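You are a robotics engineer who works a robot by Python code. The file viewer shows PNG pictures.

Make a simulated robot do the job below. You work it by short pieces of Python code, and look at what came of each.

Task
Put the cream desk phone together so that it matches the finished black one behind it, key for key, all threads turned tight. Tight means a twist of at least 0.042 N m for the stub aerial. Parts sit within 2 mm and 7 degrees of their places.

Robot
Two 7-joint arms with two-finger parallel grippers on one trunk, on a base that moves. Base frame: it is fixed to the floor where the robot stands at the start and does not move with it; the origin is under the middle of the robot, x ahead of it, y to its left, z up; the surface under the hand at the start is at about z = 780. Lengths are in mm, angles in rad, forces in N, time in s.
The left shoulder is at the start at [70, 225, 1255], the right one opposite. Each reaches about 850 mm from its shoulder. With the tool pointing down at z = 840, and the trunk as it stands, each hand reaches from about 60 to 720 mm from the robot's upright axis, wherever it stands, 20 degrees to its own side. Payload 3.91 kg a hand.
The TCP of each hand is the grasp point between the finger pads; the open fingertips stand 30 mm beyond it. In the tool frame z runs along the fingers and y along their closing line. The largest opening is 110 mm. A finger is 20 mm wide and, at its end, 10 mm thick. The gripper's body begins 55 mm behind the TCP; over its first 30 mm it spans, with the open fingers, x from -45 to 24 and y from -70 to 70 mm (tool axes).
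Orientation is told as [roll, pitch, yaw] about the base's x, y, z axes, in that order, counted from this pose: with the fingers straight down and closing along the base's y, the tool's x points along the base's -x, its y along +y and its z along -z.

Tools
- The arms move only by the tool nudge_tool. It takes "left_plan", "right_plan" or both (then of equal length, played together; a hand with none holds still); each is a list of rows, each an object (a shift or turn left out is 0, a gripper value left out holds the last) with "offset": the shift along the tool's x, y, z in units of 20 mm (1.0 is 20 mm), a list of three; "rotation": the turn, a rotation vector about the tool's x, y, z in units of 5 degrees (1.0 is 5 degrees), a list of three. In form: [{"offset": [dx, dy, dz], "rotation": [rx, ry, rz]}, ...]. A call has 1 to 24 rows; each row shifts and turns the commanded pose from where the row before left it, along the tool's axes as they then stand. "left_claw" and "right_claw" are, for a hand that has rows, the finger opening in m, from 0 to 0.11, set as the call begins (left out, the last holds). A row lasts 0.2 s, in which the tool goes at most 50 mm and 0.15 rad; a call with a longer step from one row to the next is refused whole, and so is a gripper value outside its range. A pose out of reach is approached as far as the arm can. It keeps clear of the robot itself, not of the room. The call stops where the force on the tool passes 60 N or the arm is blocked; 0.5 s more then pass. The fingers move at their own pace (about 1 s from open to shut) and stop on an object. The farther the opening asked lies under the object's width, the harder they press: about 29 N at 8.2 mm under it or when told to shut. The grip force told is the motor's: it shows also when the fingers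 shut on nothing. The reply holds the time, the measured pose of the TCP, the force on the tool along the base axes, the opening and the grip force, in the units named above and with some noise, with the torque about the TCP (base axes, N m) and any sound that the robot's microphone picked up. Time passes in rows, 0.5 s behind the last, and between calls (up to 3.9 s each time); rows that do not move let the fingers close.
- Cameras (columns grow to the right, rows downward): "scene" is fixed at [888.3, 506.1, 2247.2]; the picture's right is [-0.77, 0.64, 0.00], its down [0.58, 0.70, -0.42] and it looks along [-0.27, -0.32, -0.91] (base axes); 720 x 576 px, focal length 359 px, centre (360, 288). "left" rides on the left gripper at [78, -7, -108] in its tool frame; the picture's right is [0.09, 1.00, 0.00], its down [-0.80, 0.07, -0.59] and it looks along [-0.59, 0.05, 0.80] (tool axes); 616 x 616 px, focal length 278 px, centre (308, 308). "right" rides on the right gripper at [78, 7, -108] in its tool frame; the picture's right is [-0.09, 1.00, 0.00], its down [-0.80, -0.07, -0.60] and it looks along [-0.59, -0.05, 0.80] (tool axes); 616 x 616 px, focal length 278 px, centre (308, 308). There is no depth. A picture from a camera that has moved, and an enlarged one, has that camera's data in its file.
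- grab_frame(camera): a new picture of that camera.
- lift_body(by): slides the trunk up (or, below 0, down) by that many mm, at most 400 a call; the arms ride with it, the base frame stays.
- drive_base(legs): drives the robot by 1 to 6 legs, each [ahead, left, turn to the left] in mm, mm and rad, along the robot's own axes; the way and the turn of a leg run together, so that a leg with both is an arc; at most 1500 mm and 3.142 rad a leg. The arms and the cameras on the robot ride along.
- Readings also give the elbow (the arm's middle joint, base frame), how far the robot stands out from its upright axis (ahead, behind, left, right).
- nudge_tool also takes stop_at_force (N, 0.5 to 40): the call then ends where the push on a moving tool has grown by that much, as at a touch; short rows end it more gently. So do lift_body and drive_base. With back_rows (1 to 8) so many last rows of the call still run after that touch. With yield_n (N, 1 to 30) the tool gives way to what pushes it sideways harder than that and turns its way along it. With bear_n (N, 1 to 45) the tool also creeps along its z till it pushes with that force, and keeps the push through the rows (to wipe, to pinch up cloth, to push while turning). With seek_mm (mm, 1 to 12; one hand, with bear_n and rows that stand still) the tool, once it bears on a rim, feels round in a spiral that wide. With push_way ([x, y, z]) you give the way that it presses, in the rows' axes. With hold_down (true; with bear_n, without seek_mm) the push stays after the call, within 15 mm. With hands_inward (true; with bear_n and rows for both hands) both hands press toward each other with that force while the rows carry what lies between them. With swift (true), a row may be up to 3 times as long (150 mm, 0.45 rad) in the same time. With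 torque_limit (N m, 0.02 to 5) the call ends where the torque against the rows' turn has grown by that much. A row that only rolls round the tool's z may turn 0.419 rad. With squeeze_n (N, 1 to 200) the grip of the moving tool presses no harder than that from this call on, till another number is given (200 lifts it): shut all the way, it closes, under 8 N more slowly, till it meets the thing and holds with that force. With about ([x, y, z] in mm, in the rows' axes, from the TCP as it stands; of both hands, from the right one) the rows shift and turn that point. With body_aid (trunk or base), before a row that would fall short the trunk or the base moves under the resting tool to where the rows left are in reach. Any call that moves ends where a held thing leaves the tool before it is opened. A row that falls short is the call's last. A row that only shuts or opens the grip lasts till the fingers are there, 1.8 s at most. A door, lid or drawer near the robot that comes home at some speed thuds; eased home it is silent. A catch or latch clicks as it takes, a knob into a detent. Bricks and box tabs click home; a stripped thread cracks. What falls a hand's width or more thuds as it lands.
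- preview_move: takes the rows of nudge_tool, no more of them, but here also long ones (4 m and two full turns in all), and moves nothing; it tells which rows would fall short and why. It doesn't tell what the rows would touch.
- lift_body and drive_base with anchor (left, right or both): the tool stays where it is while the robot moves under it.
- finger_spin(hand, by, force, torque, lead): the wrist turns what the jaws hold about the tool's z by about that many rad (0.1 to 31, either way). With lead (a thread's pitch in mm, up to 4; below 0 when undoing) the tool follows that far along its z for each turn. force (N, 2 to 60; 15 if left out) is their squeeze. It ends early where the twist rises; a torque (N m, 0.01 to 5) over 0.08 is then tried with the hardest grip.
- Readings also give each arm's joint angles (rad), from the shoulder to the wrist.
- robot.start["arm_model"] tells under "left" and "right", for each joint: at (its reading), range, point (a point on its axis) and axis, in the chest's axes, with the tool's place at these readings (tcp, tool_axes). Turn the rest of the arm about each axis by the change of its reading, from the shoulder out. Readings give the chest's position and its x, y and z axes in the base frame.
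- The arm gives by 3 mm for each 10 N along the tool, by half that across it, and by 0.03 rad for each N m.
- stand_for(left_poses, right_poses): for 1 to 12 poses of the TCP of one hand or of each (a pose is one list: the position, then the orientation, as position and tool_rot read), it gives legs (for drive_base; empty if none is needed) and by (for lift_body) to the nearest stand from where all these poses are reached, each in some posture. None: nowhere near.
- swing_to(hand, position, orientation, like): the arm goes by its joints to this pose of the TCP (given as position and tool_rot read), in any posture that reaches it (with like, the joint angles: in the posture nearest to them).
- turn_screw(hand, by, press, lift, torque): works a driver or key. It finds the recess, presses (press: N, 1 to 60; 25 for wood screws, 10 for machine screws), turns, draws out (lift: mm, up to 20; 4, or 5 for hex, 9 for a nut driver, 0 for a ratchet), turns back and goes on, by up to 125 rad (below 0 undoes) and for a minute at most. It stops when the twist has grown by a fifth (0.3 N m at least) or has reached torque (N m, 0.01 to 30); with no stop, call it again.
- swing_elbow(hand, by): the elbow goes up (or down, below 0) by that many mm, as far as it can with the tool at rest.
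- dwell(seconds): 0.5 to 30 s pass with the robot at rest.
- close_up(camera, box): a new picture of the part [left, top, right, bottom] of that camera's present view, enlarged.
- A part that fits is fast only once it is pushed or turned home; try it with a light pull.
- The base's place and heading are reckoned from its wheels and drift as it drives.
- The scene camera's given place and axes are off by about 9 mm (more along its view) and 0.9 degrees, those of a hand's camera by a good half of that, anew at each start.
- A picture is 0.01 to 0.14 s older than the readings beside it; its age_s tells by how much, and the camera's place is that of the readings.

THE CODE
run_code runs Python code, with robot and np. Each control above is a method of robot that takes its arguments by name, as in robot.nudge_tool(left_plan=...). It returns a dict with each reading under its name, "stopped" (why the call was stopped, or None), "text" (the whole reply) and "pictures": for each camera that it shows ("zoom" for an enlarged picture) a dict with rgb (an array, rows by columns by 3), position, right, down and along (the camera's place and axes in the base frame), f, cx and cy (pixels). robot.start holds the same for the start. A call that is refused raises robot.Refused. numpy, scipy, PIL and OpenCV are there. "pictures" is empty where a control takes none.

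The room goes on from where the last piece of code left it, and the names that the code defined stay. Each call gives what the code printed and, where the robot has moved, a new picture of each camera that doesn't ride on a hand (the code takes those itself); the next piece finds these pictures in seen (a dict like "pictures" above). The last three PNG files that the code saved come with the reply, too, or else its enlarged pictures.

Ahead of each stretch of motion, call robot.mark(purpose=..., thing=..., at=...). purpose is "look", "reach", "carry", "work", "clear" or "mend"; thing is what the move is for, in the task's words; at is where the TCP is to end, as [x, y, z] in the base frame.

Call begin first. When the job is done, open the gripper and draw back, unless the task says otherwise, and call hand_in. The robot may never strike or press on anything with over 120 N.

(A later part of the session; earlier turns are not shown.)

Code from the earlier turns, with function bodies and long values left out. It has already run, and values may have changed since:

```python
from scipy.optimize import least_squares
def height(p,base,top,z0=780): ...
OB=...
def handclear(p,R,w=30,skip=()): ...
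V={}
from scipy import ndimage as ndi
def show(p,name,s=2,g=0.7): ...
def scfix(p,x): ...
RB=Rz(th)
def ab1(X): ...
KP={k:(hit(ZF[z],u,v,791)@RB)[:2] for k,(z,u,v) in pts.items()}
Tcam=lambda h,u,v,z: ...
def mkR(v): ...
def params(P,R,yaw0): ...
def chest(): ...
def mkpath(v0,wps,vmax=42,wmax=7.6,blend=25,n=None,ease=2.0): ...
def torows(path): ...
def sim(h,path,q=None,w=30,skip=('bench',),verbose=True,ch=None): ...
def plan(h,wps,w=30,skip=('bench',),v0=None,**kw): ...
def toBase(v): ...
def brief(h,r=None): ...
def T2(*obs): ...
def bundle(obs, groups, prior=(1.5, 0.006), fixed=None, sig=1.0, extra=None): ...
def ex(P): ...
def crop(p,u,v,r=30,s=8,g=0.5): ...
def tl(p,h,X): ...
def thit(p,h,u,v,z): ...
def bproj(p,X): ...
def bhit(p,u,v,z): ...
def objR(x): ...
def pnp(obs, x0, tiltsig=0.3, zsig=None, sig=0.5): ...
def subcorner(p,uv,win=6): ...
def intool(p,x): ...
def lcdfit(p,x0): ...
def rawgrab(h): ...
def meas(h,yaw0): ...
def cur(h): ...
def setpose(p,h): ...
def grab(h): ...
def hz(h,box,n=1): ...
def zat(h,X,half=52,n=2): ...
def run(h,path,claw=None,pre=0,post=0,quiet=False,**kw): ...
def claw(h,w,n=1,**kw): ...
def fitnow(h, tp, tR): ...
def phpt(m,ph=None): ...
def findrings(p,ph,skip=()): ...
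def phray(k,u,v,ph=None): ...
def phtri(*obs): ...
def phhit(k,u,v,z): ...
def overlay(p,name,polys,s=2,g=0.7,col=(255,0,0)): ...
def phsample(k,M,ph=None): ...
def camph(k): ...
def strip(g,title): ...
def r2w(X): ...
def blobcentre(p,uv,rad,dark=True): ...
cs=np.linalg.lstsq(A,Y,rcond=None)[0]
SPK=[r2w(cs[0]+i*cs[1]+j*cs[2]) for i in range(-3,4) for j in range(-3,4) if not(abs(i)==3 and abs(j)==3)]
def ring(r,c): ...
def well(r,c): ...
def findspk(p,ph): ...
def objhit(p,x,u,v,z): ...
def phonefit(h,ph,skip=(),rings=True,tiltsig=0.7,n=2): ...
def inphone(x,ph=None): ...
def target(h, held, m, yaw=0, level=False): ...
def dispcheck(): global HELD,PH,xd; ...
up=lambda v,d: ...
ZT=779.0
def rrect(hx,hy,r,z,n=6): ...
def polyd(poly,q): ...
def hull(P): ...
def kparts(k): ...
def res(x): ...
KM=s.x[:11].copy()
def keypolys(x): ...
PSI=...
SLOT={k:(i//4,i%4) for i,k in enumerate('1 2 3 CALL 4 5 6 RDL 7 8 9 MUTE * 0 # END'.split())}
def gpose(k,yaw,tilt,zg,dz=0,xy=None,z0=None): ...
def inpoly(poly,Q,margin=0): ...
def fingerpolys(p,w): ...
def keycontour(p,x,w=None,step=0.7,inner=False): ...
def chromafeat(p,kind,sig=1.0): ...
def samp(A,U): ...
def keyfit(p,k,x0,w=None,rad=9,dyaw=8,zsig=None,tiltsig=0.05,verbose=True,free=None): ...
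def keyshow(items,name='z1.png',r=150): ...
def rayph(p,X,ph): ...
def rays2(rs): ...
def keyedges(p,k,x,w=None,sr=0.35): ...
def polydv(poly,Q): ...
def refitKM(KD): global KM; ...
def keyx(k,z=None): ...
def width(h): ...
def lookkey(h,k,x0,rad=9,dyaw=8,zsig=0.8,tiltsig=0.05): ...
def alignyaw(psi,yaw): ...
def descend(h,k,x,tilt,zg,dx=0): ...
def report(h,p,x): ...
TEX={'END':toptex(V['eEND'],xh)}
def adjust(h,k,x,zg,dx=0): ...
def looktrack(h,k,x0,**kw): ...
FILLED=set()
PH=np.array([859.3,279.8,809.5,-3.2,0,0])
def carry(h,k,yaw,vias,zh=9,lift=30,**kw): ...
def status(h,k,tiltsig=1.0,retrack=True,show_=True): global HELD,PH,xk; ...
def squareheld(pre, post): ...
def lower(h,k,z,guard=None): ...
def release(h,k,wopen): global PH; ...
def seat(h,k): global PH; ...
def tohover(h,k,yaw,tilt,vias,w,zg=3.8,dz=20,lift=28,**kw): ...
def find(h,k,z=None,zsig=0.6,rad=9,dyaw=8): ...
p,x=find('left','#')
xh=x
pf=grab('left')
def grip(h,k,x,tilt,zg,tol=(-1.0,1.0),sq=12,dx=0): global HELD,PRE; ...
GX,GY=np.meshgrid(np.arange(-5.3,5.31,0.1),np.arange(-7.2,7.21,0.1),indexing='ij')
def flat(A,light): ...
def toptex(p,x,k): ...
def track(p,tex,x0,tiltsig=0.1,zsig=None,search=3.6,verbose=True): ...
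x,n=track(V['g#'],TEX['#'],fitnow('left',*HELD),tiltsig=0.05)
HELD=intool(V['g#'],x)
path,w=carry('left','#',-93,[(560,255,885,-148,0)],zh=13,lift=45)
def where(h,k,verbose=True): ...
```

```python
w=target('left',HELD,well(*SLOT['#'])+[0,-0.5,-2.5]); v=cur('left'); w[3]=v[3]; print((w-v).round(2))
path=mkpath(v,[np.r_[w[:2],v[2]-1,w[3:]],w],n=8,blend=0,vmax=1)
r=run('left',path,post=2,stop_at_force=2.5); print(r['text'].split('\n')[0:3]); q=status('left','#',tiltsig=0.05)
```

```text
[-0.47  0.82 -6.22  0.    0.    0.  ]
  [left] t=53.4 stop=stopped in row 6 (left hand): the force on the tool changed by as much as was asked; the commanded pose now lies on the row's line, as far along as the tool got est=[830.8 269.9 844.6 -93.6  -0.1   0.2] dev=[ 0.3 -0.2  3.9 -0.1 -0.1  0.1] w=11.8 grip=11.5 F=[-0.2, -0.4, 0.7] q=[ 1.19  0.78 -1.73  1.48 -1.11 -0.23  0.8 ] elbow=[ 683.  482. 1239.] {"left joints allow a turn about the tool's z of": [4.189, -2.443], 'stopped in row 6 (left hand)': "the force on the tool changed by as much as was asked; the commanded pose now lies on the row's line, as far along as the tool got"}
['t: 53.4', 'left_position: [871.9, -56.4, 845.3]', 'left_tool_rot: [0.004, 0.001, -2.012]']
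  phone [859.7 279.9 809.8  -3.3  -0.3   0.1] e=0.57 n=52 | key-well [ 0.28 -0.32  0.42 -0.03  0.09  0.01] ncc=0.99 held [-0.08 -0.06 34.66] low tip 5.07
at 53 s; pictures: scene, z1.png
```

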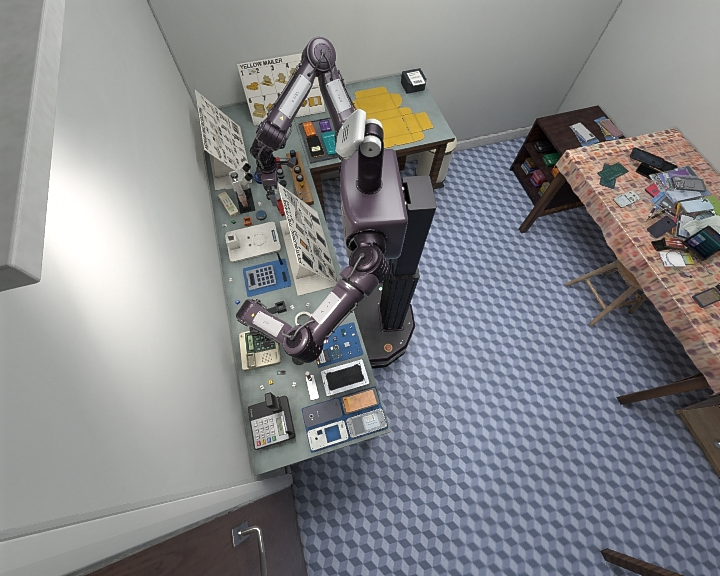

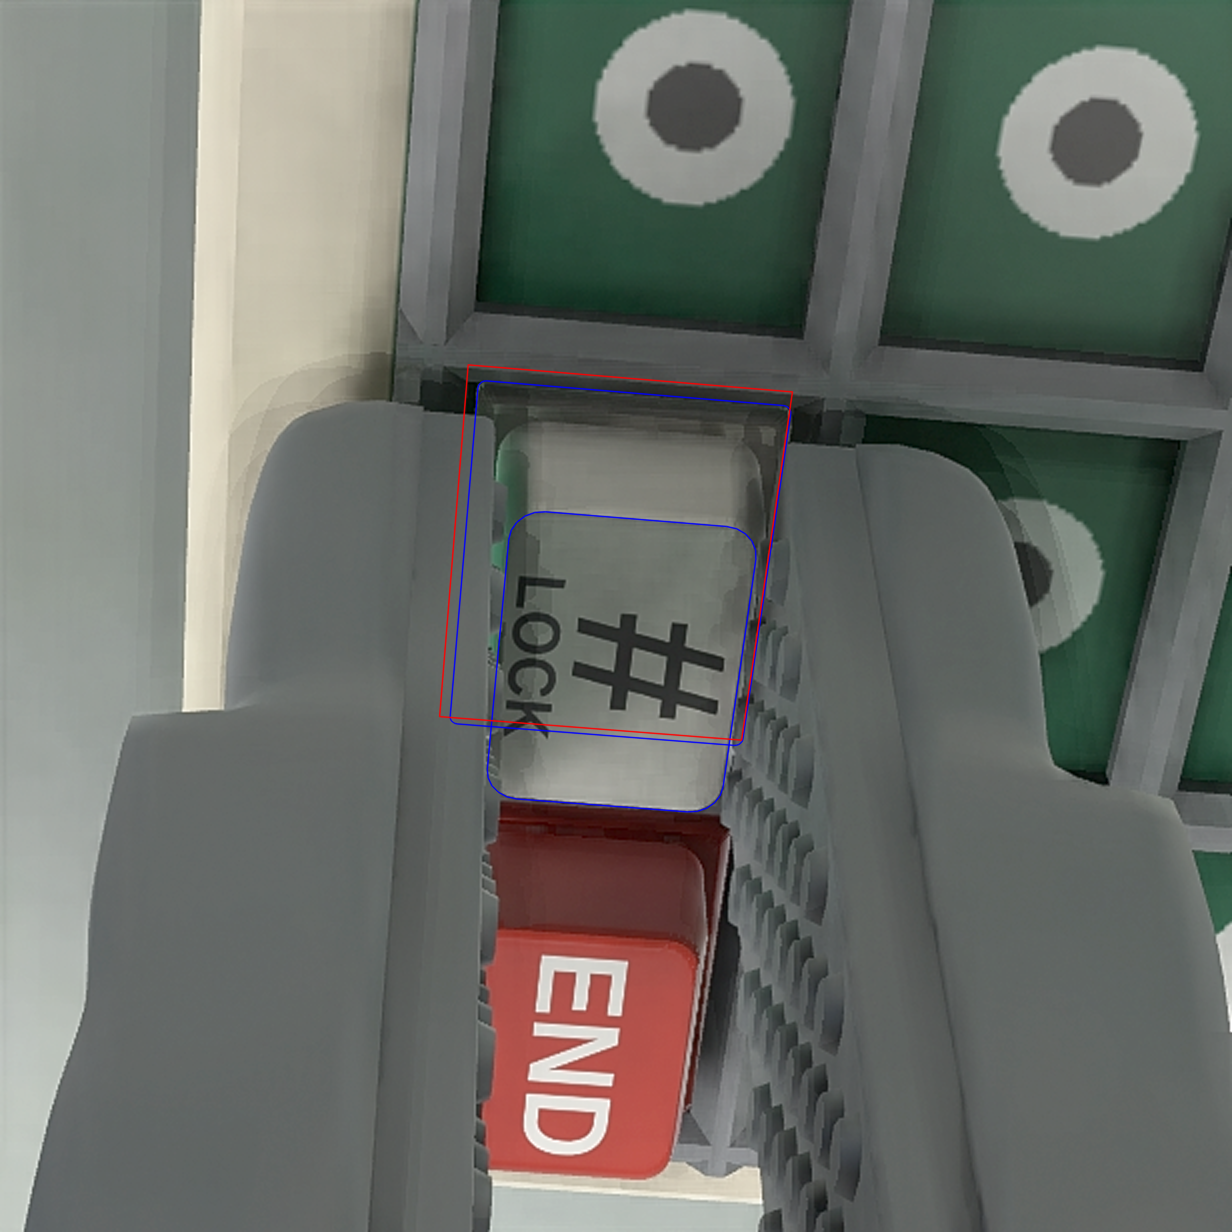

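```python
def seat(h,k):
    global PH
    PH,e,n,ps=phonefit(h,PH,skip=FILLED|{SLOT[k]}); x0=np.r_[phpt(well(*SLOT[k])+[0,0,0.4]),PH[3:]]
    q=where(h,k); p=zat(h,x0[:3]+[0,0,5],52,3); overlay(p,'z1.png',[keypolys(x0)[4]],col=(0,0,255)); FILLED.add(SLOT[k]); return q
q=release('left','#',19)
KP['2'],KP['4']
g=gpose('2',PSI['2'],0,4.0); print(g.round(1),handclear(g[:3],mkR(g),26,('bench',)))
path=tohover('left','2',PSI['2'],0,[(600,215,890,-73,0)],26)
```

```text
[left] t=53.9 stop=None est=[830.9 269.9 844.7 -93.6  -0.1   0.2] dev=[ 0.1  0.2  0.2  0.   0.  -0.1] w=18.9 grip=0.1 F=[-0.05, 0.16, 0.0] q=[ 1.19  0.78 -1.73  1.48 -1.11 -0.23  0.8 ] elbow=[ 682.  480. 1237.] {"left joints allow a turn about the tool's z of": [4.189, -2.443]}
  #: [ 0.25 -0.17  0.4   0.23] ncc=0.996 per mm down [ 0.07 -0.57]; at z=0: [ 0.27 -0.39]
[499.5 161.2 813.  -68.1   0.    0. ] (17.0, 'card3', 45)
left: rows 12, ikfail [], arm (29.1, 'card11', 15)@12, hand (20.8, 'card4', 45)@12, self -9, end q [ 0.84  0.47 -1.89  2.06 -1.29 -0.88  2.16] elbow [ 658.  408. 1137.]
  preview: every row is in reach
at 54 s; pictures: scene, z1.png
```

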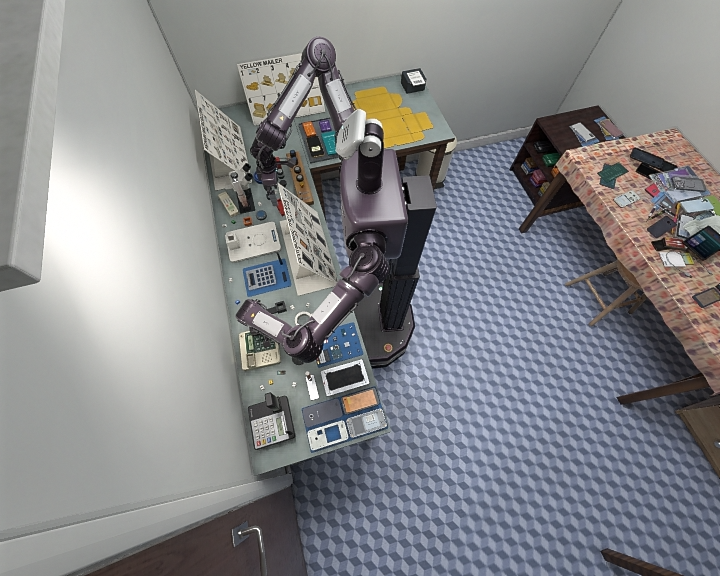

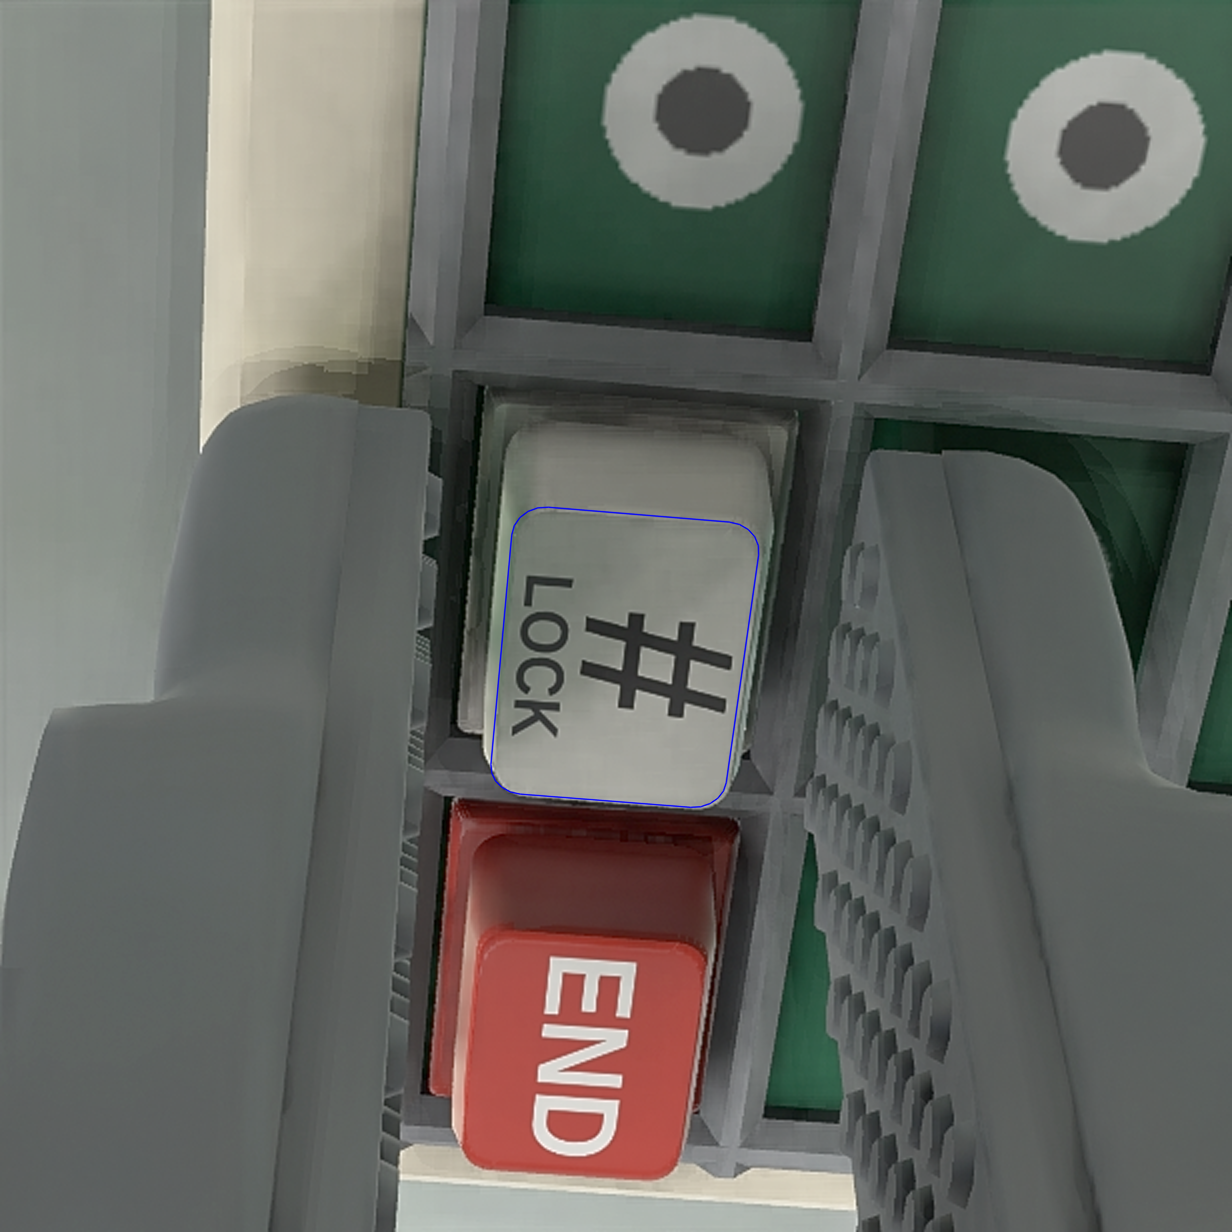

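```python
def grip(h,k,x,tilt,zg,tol=(-1.0,1.0),sq=12,dx=0):
    global HELD,PRE
    r=descend(h,k,x,tilt,zg,dx)
    if r['stopped']: return False
    for it in range(3):
        p,x=looktrack(h,k,x); d,lz=report(h,p,x)
        if tol[0]<=lz-zg<=tol[1] and abs(d[0]+dx)<2 and abs(d[1])<2.0: break
        if it==2: print('not closing'); return False
        adjust(h,k,x,zg,dx)
    PRE=intool(p,x); r=claw(h,0,squeeze_n=sq)
    p=zat(h,x[:3]+[0,0,5],52,3); x,n=track(p,TEX[k],fitnow(h,*squareheld(PRE,(PRE[0]*[1,0,1],None))),tiltsig=0.05,zsig=0.1,search=1.5); HELD=intool(p,x); print('  pre',PRE[0].round(2),'held',HELD[0].round(2)); keyshow([(V['h'+k],XH[k]),(p,x)],r=200); V['g'+k]=p
    return True
XH={}
def fetch(h,k,path,w,tilt,zg,**kw):
    robot.mark(purpose='reach',thing=k+' key',at=toBase(gpose(k,path[-1][3],tilt,zg)))
    r=run(h,path,claw=w)
    if r['stopped']: return False
    p,x=find(h,k)
    if abs(x[2]-ZT)>2.6 or np.linalg.norm(x[:2]-KP[k])>8: keyshow([(p,x)],r=200); print('check fit'); XH[k]=x; return False
    TEX[k]=toptex(p,x,k); XH[k]=x
    return grip(h,k,x,tilt,zg,**kw)
ZT=779.4
print(fetch('left','2',path,26,0,4.0))
```

```text
[left] t=57.5 stop=None est=[498.5 161.5 832.9 -67.9  -0.1   0. ] dev=[-1.7  0.5  0.1  0.3 -0.2  0.1] w=25.8 grip=0.1 F=[0.4, 0.7, -0.2] q=[ 0.98  0.4  -2.04  2.08 -1.21 -0.82  2.24] elbow=[ 680.  381. 1159.] {"left joints allow a turn about the tool's z of": [5.585, -0.873]}
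  key 2: [500.66 162.4  779.83 -68.2   -0.02  -0.  ] n=141/143 med=0.029mm
  free-depth [500.66 162.42 779.87 -68.2 ]
  clear (18.2, 'card3', 45)
  [left] t=58.6 stop=None est=[500.6 162.3 814.  -68.2   0.   -0. ] dev=[-0.3 -1.   0.8  0.   0.1 -0.3] w=25.8 grip=0.2 F=[-0.4, 0.3, 0.0] q=[ 0.97  0.41 -2.08  2.04 -1.11 -0.82  2.15] elbow=[ 678.  389. 1159.] {"left joints allow a turn about the tool's z of": [5.411, -4.712]}
  track: [501.56 163.16 779.46 -68.32  -0.01   0.03] ncc=0.997
  tips off key: along 0.50 across -1.23; low corner 4.49 above key foot; yaw err 0.1
  [left] t=59.8 stop=None est=[500.6 162.2 814.  -68.2   0.   -0.1] dev=[-0.4 -0.3  0.2  0.1  0.1 -0.1] w=15.9 grip=11.5 F=[0.0, 0.07, 0.06] q=[ 0.97  0.41 -2.08  2.04 -1.11 -0.82  2.15] elbow=[ 679.  387. 1157.] {"left joints allow a turn about the tool's z of": [5.411, -4.712]}
  track: [500.31 162.47 779.59 -68.05  -0.05   0.02] ncc=0.996
  pre [ 0.5   1.24 34.49] held [ 0.36 -0.1  34.39]
True
at 60 s; pictures: scene, z1.png
```

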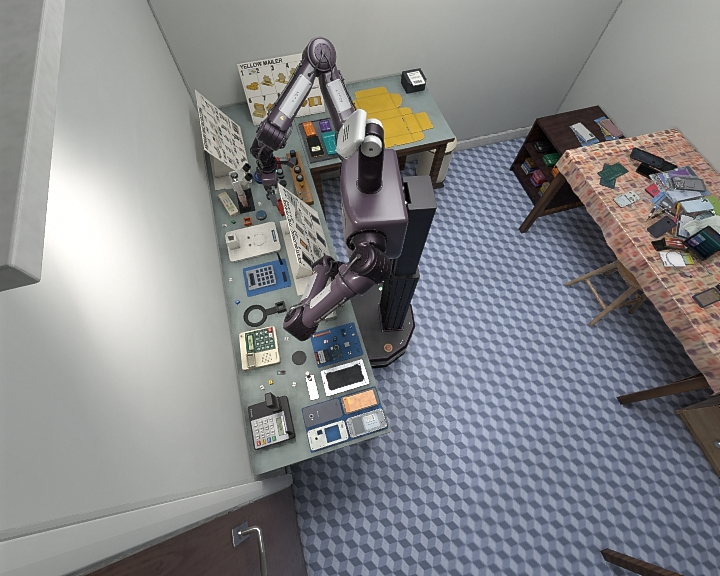

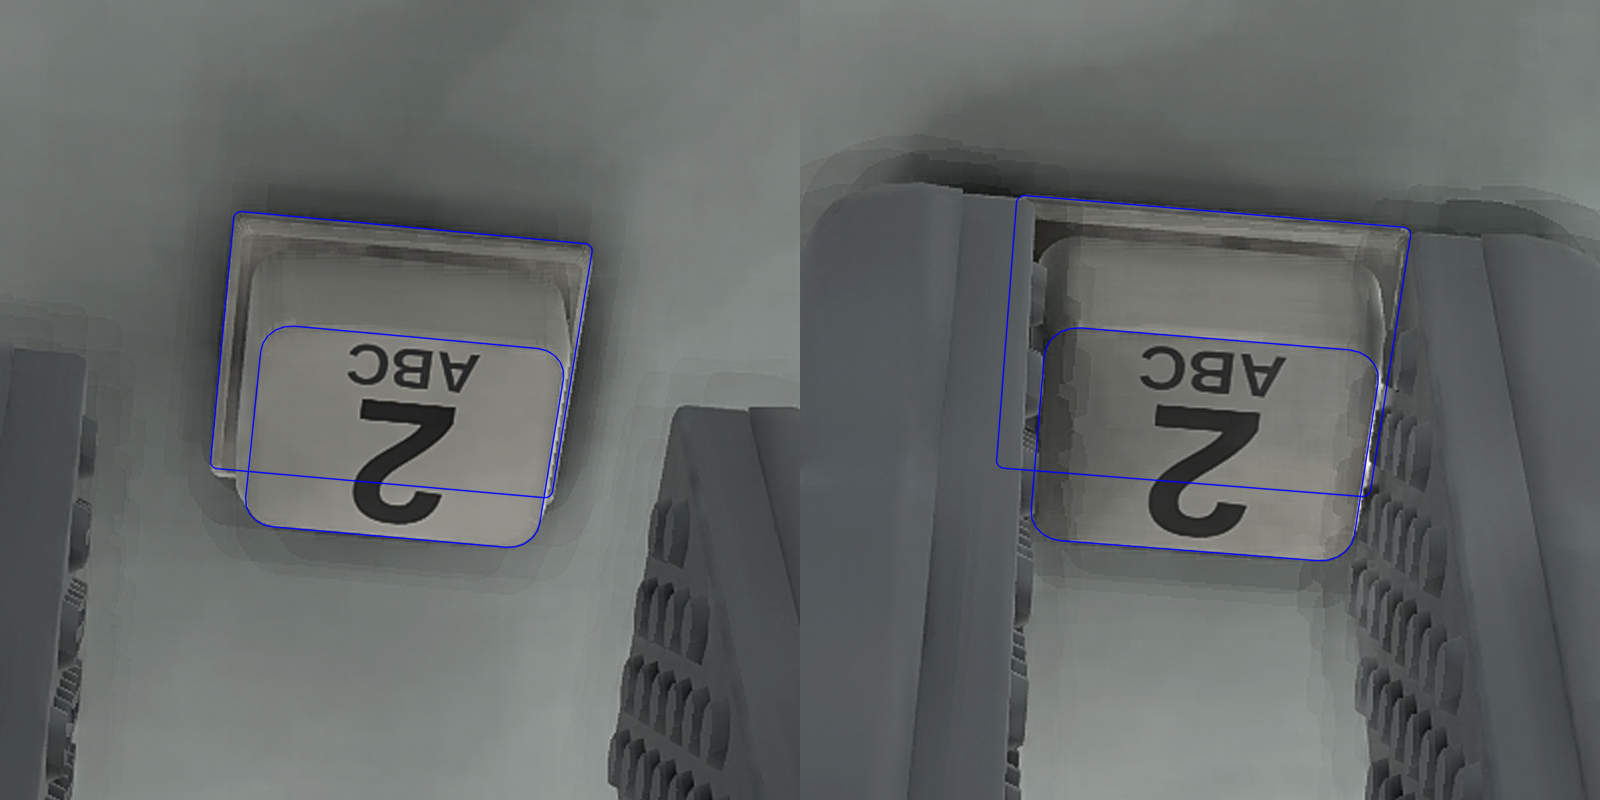

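```python
def setdown(h,k,q,wopen,zmid=3.6):
    if np.hypot(*q[:2])>7 or abs(q[3])>5: print('far off'); return False
    r=lower(h,k,zmid); q=status(h,k,tiltsig=0.05)
    if r['stopped']: return False
    if np.abs(q[:2]).max()>1.6 and q[2]<3.6:
        r=lower(h,k,3.4); q=status(h,k,tiltsig=0.05)
    w=target(h,HELD,well(*SLOT[k])+[0,0,-1.6]); v=cur(h)
    if abs(w[3]-v[3])<0.8: w[3]=v[3]
    print('  final',(w-v)[:4].round(2)); n=int(np.clip(np.ceil((v[2]-w[2])/0.9),3,10))
    mid=np.r_[w[:2],v[2]-max(0.2,(q[2]-2.8)*0.8),w[3:]]
    path=np.vstack([v]+[mid+(w-mid)*t for t in np.linspace(0,1,n)])
    r=run(h,path,post=2,stop_at_force=2.5,quiet=True); print('  ',str(r['stopped'])[:50],r.get(h+'_mean force',r[h+'_force'])); q=status(h,k,tiltsig=0.05)
    if np.abs(q[:2]).max()<1.1 and q[2]<2.2: release(h,k,wopen); return True
    print('not released'); return False
def bring(h,k,path,w):
    robot.mark(purpose='carry',thing=k+' key',at=toBase(w-[0,0,13,0,0,0]))
    r=run(h,path)
    if r['stopped']: return None
    return status(h,k,tiltsig=0.05)
path,w=carry('left','2',-3,[(580,215,888,-60,0)],zh=13,lift=45)
q=bring('left','2',path,w); print(setdown('left','2',q,23))
```

```text
left: rows 14, ikfail [], arm (25.0, 'card10', 15)@0, hand (18.2, 'card3', 45)@0, self -10, end q [ 1.25  0.69 -1.76  1.21 -1.12 -0.1   2.23] elbow [ 695.  458. 1246.]
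  preview: every row is in reach
  [left] t=63.6 stop=None est=[888.4 288.  858.9  -3.6   0.1  -0.2] dev=[-0.9 -2.5  3.  -0.2  0.2 -0.4] w=15.9 grip=11.4 F=[0.1, 0.3, 0.3] q=[ 1.25  0.72 -1.73  1.27 -1.14 -0.12  2.24] elbow=[ 694.  463. 1247.] {"left joints allow a turn about the tool's z of": [5.585, -0.873]}
  phone [859.2 279.8 808.6  -3.3  -0.2   0.4] e=0.40 n=56 | key-well [-0.2  -1.73 16.03 -0.21  0.06 -0.49] ncc=1.00 held [ 0.56 -0.12 34.13] low tip 20.14
  lower [  0.35   1.79 -12.42   0.  ]
  [left] t=64.7 stop=None est=[889.  289.4 846.5  -3.6   0.2  -0.2] dev=[ 1.6 -2.5  0.1 -0.1  0.1 -0.2] w=15.9 grip=11.7 F=[0.6, 0.4, 2.8] q=[ 1.23  0.7  -1.74  1.22 -1.11 -0.12  2.22] elbow=[ 694.  463. 1241.] {"left joints allow a turn about the tool's z of": [5.585, -0.873]}
  phone [857.7 280.9 808.8  -3.4   0.3   0.1] e=0.20 n=14 | key-well [ 1.81 -1.41  3.73 -0.15 -0.45 -0.24] ncc=1.00 held [ 0.56 -0.12 34.13] low tip 7.78
  final [-1.75  1.53 -5.32  0.  ]
   stopped in row 4 (left hand): the force on the too [-0.3, -0.4, -0.1]
  phone [859.  278.9 810.2  -3.3   0.3   0. ] e=0.16 n=11 | key-well [-0.22  0.26  0.65 -0.2  -0.59 -0.29] ncc=1.00 held [ 0.63 -0.14 34.01] low tip 4.57
  [left] t=66.8 stop=None est=[888.2 289.5 844.7  -3.6   0.2  -0.4] dev=[-0.7  2.1  0.  -0.  -0.1 -0. ] w=22.9 grip=0.0 F=[0.1, -0.24, -0.37] q=[ 1.23  0.7  -1.74  1.23 -1.11 -0.12  2.22] elbow=[ 691.  459. 1238.] {"left joints allow a turn about the tool's z of": [5.585, -0.873]}
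  2: [-0.16  0.25  0.29  0.12] ncc=0.998 per mm down [0.57 0.06]; at z=0: [0.01 0.27]
True
at 67 s; pictures: scene, z1.png
```

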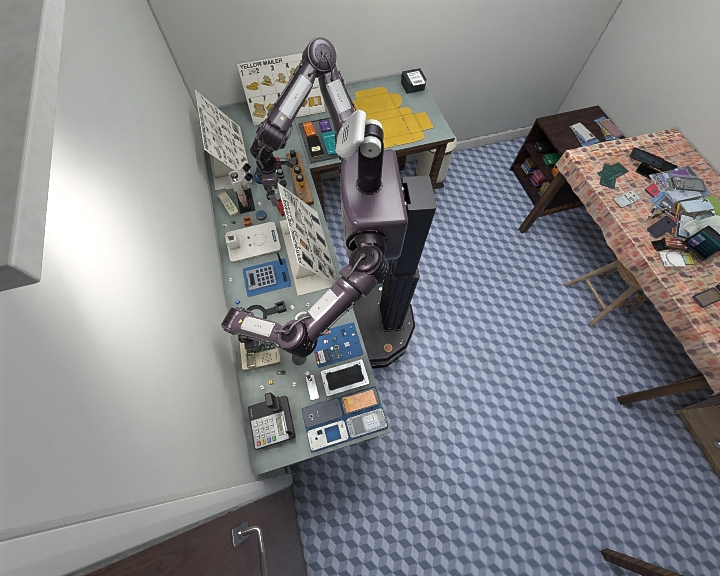

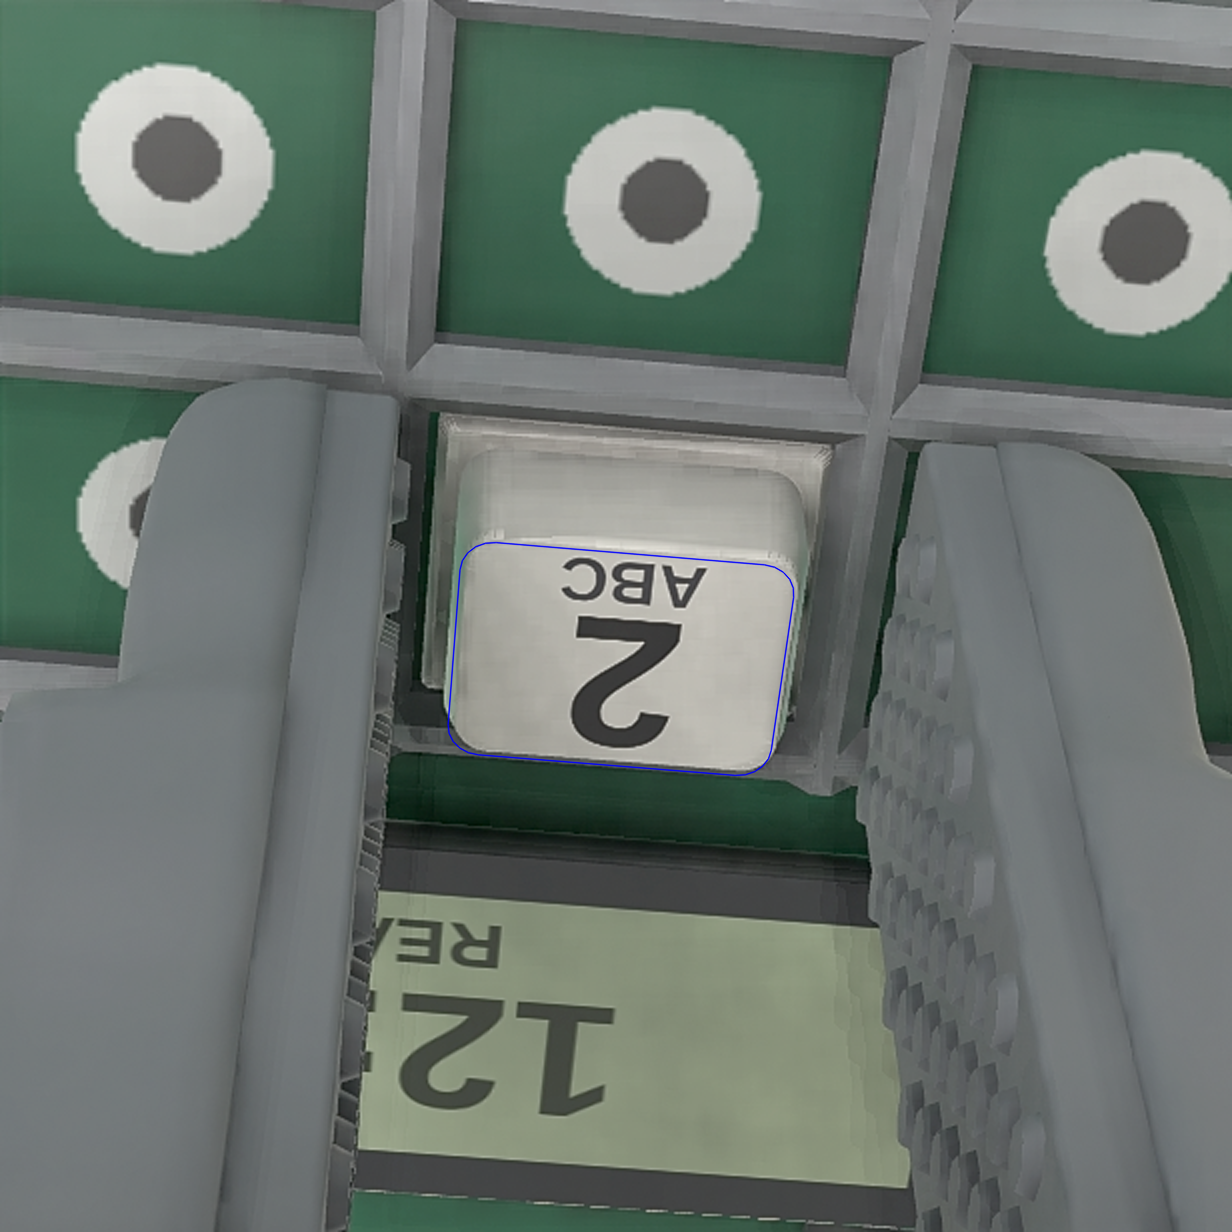

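```python
def spkcoarse(p,ph,rad=7):
    G=ndi.gaussian_filter(p['rgb'].astype(float).mean(2),2); g=np.arange(-rad,rad+.01,0.5); d=np.array([[a,b,0] for a in g for b in g])
    S=np.array(SPK); ex=np.array([r2w(cs[0]+i*cs[1]+j*cs[2]) for i in range(-4,5) for j in range(-4,5) if max(abs(i),abs(j))==4 or (abs(i)==3 and abs(j)==3)])
    def dark(M):
        X=(M@objR(ph).T+ph[:3])[None]+d[:,None]; U=bproj(p,X); U2=bproj(p,X+[2.9,2.9,0]); a=samp(G,U); b=samp(G,U2); ins=((U>3)&(U<G.shape[0]-3)&(U2>3)&(U2<G.shape[0]-3)).all(2)
        return np.where(ins&(b>70),np.clip(1-a/(b+1),0,0.6),0).sum(1)
    sc=dark(S)-dark(ex)-0.01*np.linalg.norm(d,axis=1); i=sc.argmax(); return ph+np.r_[d[i],0,0,0],sc[i]
def phonefit(h,ph,skip=(),tiltsig=0.7,n=2):
    pr=zat(h,phpt([0,0,0],ph),125,n); ps=zat(h,phpt([0,77,0],ph),95,n); x=np.array(ph,float)
    o=findrings(pr,x,skip)
    if len(o)>=3: x,e=pnp(o,x,tiltsig=0.1,zsig=3)
    else: x,sc=spkcoarse(ps,x)
    for it in range(3):
        o=findrings(pr,x,skip)+findspk(ps,x); x,e=pnp(o,np.r_[x[:4],ph[4:]],tiltsig=tiltsig)
        R=objR(x); er=np.array([np.linalg.norm(bproj(p,R@m+x[:3])-uv) for p,m,uv in o]); o=[a for a,b in zip(o,er) if b<max(1.0,2.5*np.median(er))]
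        x,e=pnp(o,np.r_[x[:4],ph[4:]],tiltsig=tiltsig)
    return x,e,len(o),[pr,ps]
x,e,n,ps=phonefit('left',PH,FILLED); print(x.round(2),e,n); print(spkcoarse(ps[1],x+[3,-4,1,0,0,0])); PH=x
p=V['L1b']; 
for z in(795,800,805,810): 
    P=np.array([bhit(p,u/2,v/2,z) for u,v in[(108,75),(130,190),(215,240),(310,170),(352,25)]])[:,:2]; c=np.linalg.lstsq(np.c_[2*P,np.ones(5)],(P**2).sum(1),rcond=None)[0]; 
    P2=np.array([bhit(V['L6'],u/2,v/2,z) for u,v in[(0,520),(60,565),(96,620),(70,660),(20,668)]])[:,:2]
    print(z,c[:2].round(1),round(float(np.sqrt(c[2]+c[:2]@c[:2])),1),np.linalg.norm(P2-c[:2],axis=1).round(1))
x3=keyfit(V['L6'],'3',keyx('3'),rad=8,zsig=0.05); x1=keyfit(V['L6'],'1',keyx('1'),rad=8,zsig=0.05)
```

```text
[859.5  278.41 810.02  -3.33  -0.34   0.21] 0.34753155521291507 56
(array([859.49501603, 278.41348616, 811.02034462,  -3.32761867,  -0.33618359,   0.20625336]), np.float64(26.630021377545052))
795 [680.8 238.4] 38.7 [29.5 30.8 37.1 43.5 49.8]
800 [681.6 237.6] 38.3 [35.8 36.4 39.  39.9 42.9]
805 [682.3 236.8] 37.9 [42.1 42.3 42.  37.6 36.6]
810 [683. 236.] 37.6 [48.4 48.3 45.8 36.8 31.3]
  key 3: [651.63 165.95 779.4  139.68   0.    -0.  ] n=105/137 med=0.096mm
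  key 1: [ 719.39  157.89  779.4  -160.95   -0.     -0.  ] n=93/156 med=0.245mm
at 67 s; pictures: 469_zoom.png, 470_zoom.png, 471_zoom.png
```

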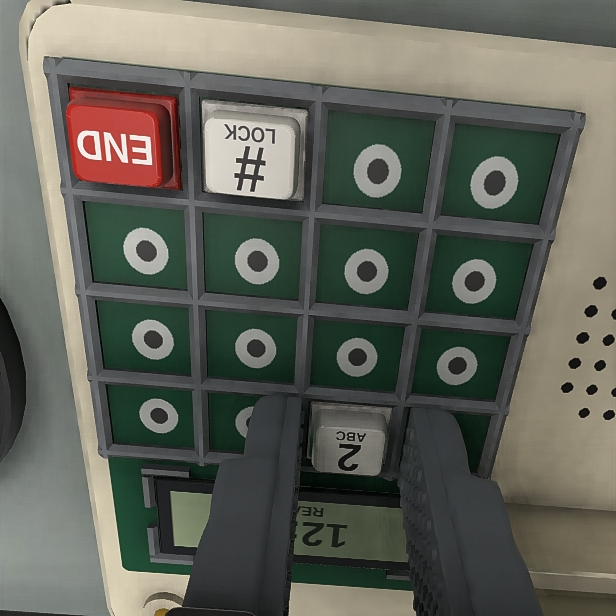

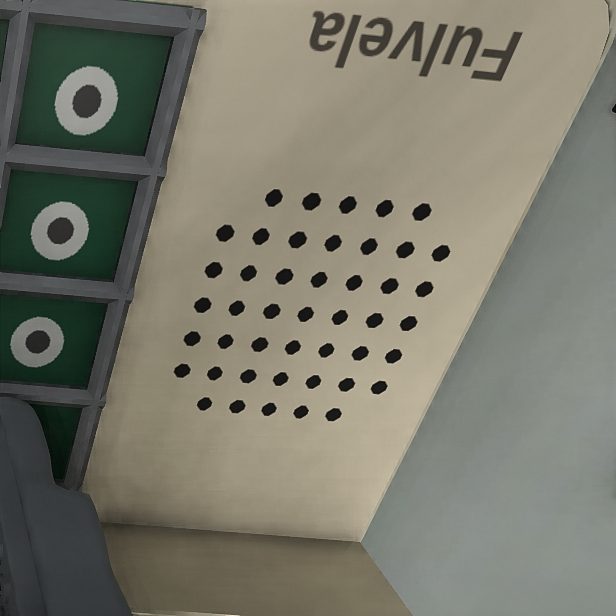

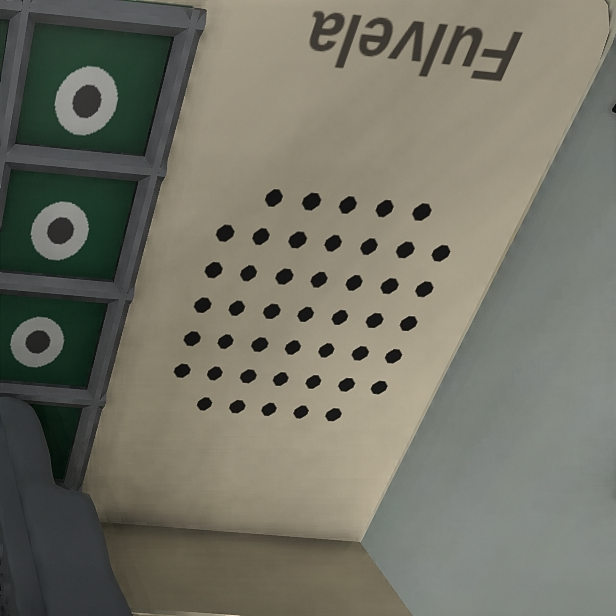

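```python
OB['ringW']=(648,718,203,274,803); OB['blockW']=(554,598,209,264,813); OB['barW']=(598,648,222,252,803); OB['ringB']=(835,938,105,207,792); OB['blockB']=(746,790,130,176,803)
KP['3']=np.array([652.,166.]); PSI['3']=138; KP['1']=np.array([719.,158.]); PSI['1']=-161
g=gpose('3',-132,6,3.5); print(handclear(g[:3],mkR(g),23,('bench',)))
path=tohover('left','3',-132,6,[(720,215,880,-100,5)],23,zg=3.5); sim('left',np.vstack([path,g]),w=23);
```

```text
(14.0, 'ringW', 59)
left: rows 21, ikfail [], arm (15.8, 'card11', 13)@21, hand (17.8, 'cradle', 66)@0, self 137, end q [ 1.28  0.6  -2.07  1.89 -0.93 -0.35  0.66] elbow [ 707.  437. 1240.]
  preview: every row is in reach
left: rows 22, ikfail [], arm (15.8, 'card11', 13)@21, hand (14.0, 'ringW', 59)@22, self 137, end q [ 1.24  0.58 -2.09  1.84 -0.88 -0.35  0.62] elbow [ 705.  431. 1229.]
at 67 s; pictures: scene
```

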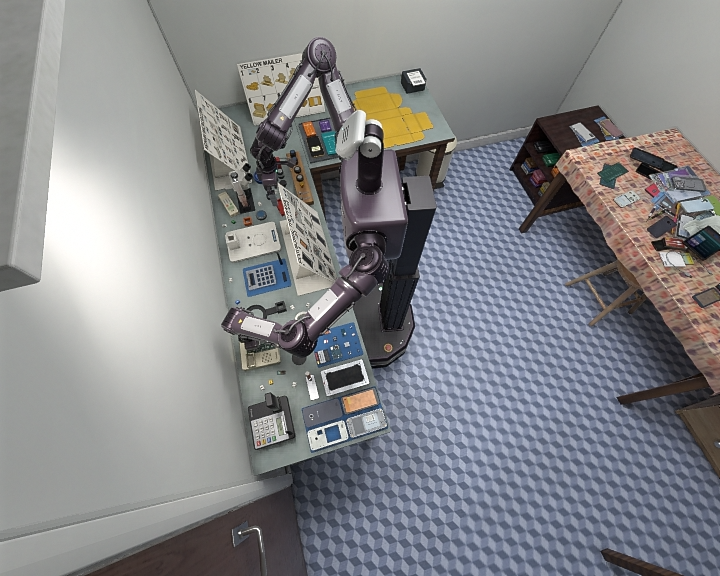

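```python
print(fetch('left','3',path,23,6,3.5)); show(grab('left'),'l.png',s=1)
```

```text
[left] t=71.5 stop=None est=[ 655.5  169.1  834.5 -131.9    6.    -0.3] dev=[ 2.4  1.3  1.3  0.1 -0.1 -0.4] w=22.9 grip=0.1 F=[-0.2, 0.2, 0.6] q=[ 1.28  0.61 -2.06  1.9  -0.94 -0.34  0.66] elbow=[ 703.  439. 1239.] {"left joints allow a turn about the tool's z of": [3.84, -2.443]}
  key 3: [653.01 167.   780.08 139.62   0.01  -0.01] n=139/146 med=0.027mm
  free-depth [653.03 167.02 780.12 139.62]
  clear (13.6, 'ringW', 59)
  [left] t=73.1 stop=None est=[ 655.   169.3  814.4 -130.4    6.    -0. ] dev=[-0.2 -0.6 -0.5 -0.1 -0.3 -0.1] w=22.9 grip=0.0 F=[-1.3, 0.0, 0.4] q=[ 1.23  0.6  -2.08  1.84 -0.89 -0.37  0.64] elbow=[ 703.  435. 1228.] {"left joints allow a turn about the tool's z of": [3.84, -2.618]}
  track: [654.06 167.46 780.93 139.75   0.02   0.03] ncc=0.996
  tips off key: along 1.08 across -0.47; low corner 2.59 above key foot; yaw err -0.1
  [left] t=74.5 stop=None est=[ 654.9  169.5  814.2 -130.3    6.    -0. ] dev=[-1.   1.4 -1.2  0.3  0.3 -0.2] w=12.0 grip=10.7 F=[-0.15, 0.04, 0.05] q=[ 1.23  0.6  -2.07  1.85 -0.88 -0.36  0.64] elbow=[ 699.  438. 1230.] {"left joints allow a turn about the tool's z of": [3.84, -2.618]}
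  track: [652.29 166.54 781.04 139.13   0.01   0.09] ncc=0.981
  pre [ 1.45  0.47 33.49] held [-0.45 -0.01 33.4 ]
True
at 75 s; pictures: scene, z1.png, l.png
```

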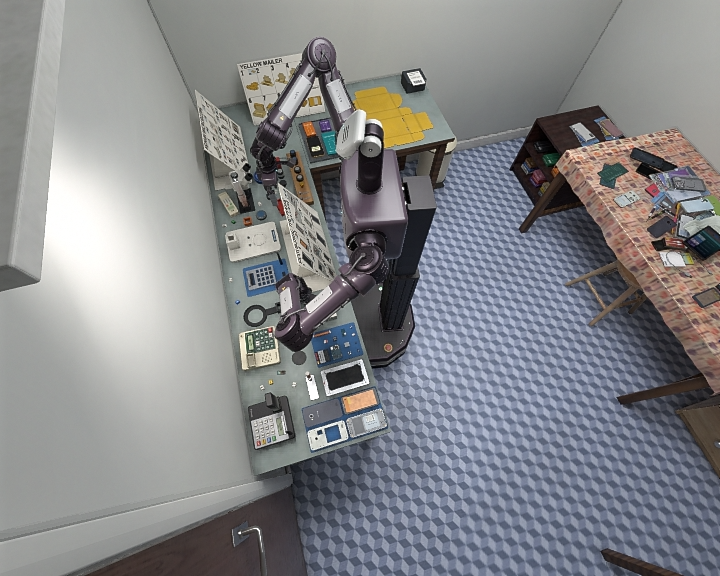

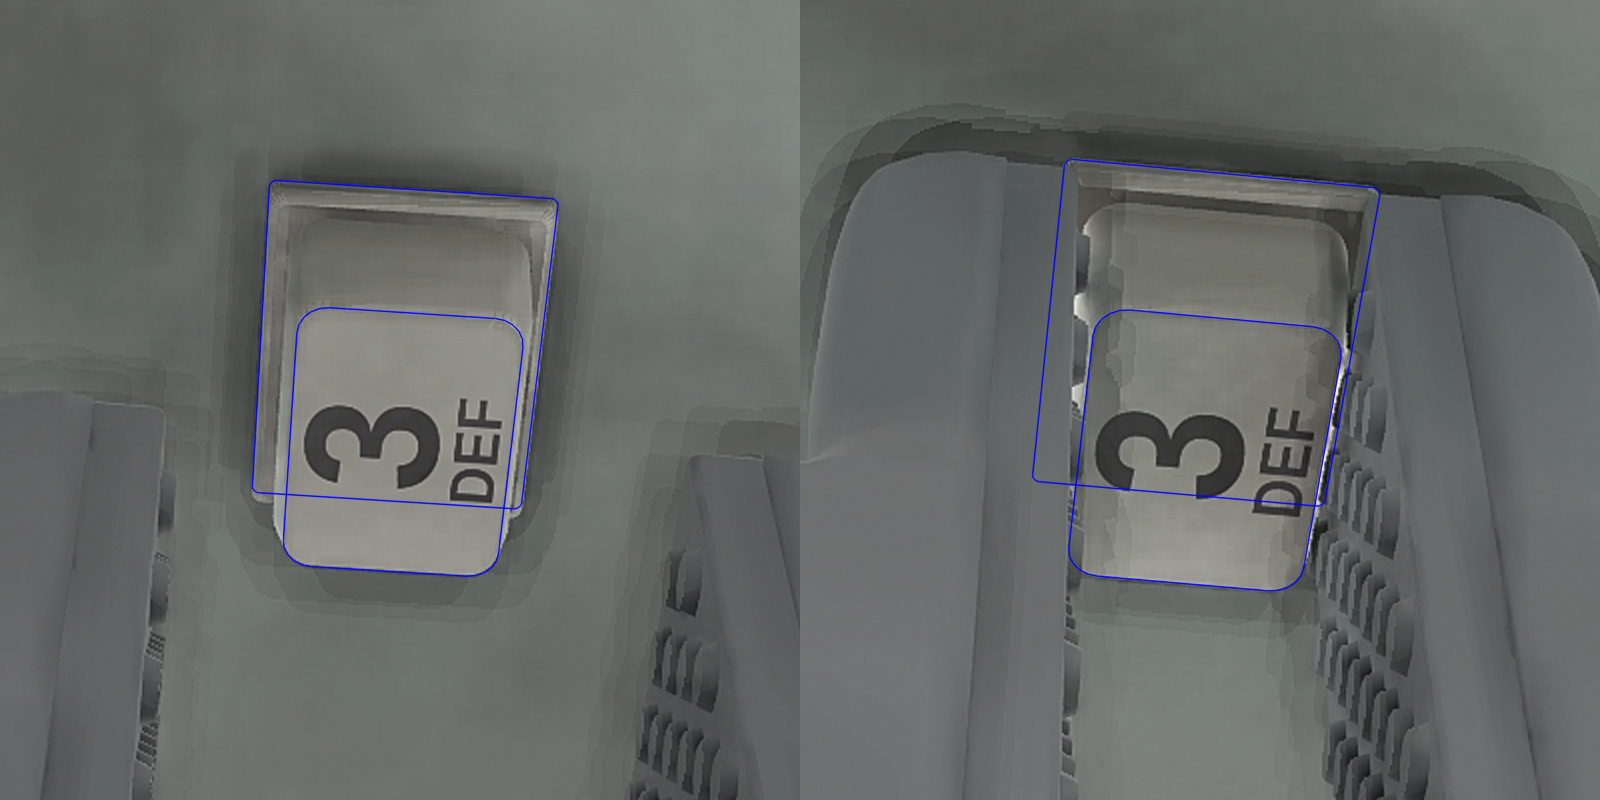

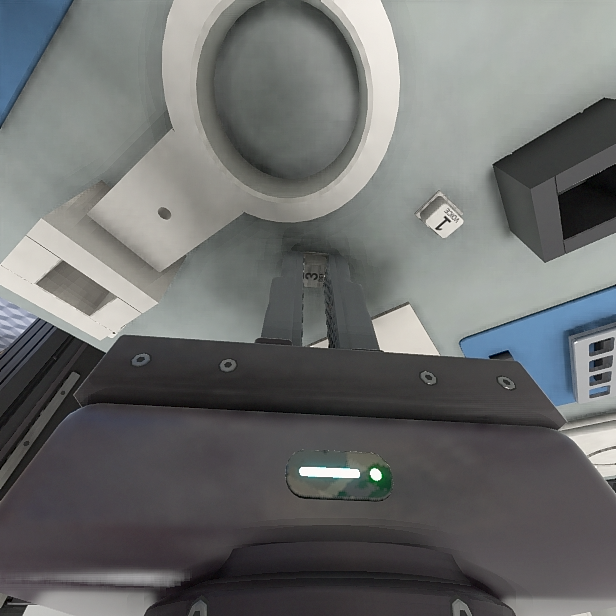

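```python
pp,xx=find('left','1'); KP['1']=xx[:2].copy(); PSI['1']=xx[3]
pf=grab('left'); print('black block',bhit(pf,493,166,779.5).round(0),bhit(pf,510,228,779.5).round(0),height(pf,(493,166),(531,187),779.5))
PH[4:]=0
path,w=carry('left','3',-273,[(730,205,885,-175,6)],zh=15,lift=45,wmax=8.2)
q=bring('left','3',path,w); print(setdown('left','3',q,19))
```

```text
key 1: [ 721.48  157.34  780.4  -161.33    0.13   -0.03] n=144/147 med=0.044mm
  free-depth [ 721.48  157.35  780.41 -161.33]
black block [749. 165. 780.] [750. 127. 780.] (array([749., 165., 780.]), array([749., 165., 808.]))
left: rows 21, ikfail [], arm (17.6, 'card11', 13)@1, hand (14.5, 'ringW', 59)@0, self 139, end q [ 1.64  0.36 -2.53  1.3  -0.77  0.25 -1.98] elbow [ 734.  368. 1328.]
  preview: every row is in reach
  [left] t=79.2 stop=None est=[ 887.1  260.6  856.4 -272.8    5.9    0.1] dev=[ 0.  -1.3 -3.   0.  -0.2  0.2] w=12.0 grip=9.9 F=[-0.4, 0.4, 0.4] q=[ 1.5   0.49 -2.22  1.26 -0.99  0.08 -2.16] elbow=[ 724.  402. 1294.] {"left joints allow a turn about the tool's z of": [1.047, -5.585]}
  phone [858.9 279.3 810.   -3.4  -0.1   0.5] e=0.19 n=12 | key-well [ 0.77 -2.23 14.22  0.23  0.25 -0.51] ncc=0.97 held [ 0.16 -0.1  32.44] low tip 15.72
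  lower [ -0.63   2.36 -10.6    0.  ]
  [left] t=80.4 stop=None est=[ 886.3  263.   845.9 -272.8    5.9    0.1] dev=[-0.9 -0.   0.4  0.1 -0.  -0. ] w=12.0 grip=10.8 F=[-0.5, -0.2, -0.6] q=[ 1.48  0.49 -2.22  1.25 -0.97  0.07 -2.17] elbow=[ 725.  403. 1287.] {"left joints allow a turn about the tool's z of": [1.047, -5.585]}
  phone [859.4 278.7 808.5  -3.4  -0.    0.4] e=0.16 n=9 | key-well [-0.69  0.59  5.14  0.32  0.17 -0.46] ncc=0.98 held [ 0.15 -0.1  32.47] low tip 6.66
  final [ 0.64 -0.58 -6.74  0.  ]
   stopped in row 5 (left hand): the force on the too [0.6, -0.1, -0.2]
  phone [859.8 279.  808.7  -3.6  -0.2   0.3] e=0.05 n=6 | key-well [-0.47  0.35  1.59  0.45  0.33 -0.32] ncc=0.98 held [ 0.15 -0.11 32.46] low tip 3.07
  [left] t=82.8 stop=None est=[ 886.8  263.   842.8 -272.8    5.9    0.1] dev=[-0.6 -0.3  0.7  0.   0.   0. ] w=19.0 grip=0.1 F=[0.29, -0.55, 0.55] q=[ 1.48  0.48 -2.22  1.24 -0.97  0.07 -2.17] elbow=[ 725.  401. 1287.] {"left joints allow a turn about the tool's z of": [1.047, -5.76]}
  3: [-0.08  0.16  0.66  1.17] ncc=0.994 per mm down [-0.09  0.71]; at z=0: [-0.13  0.63]
True
at 83 s; pictures: scene, z1.png
```

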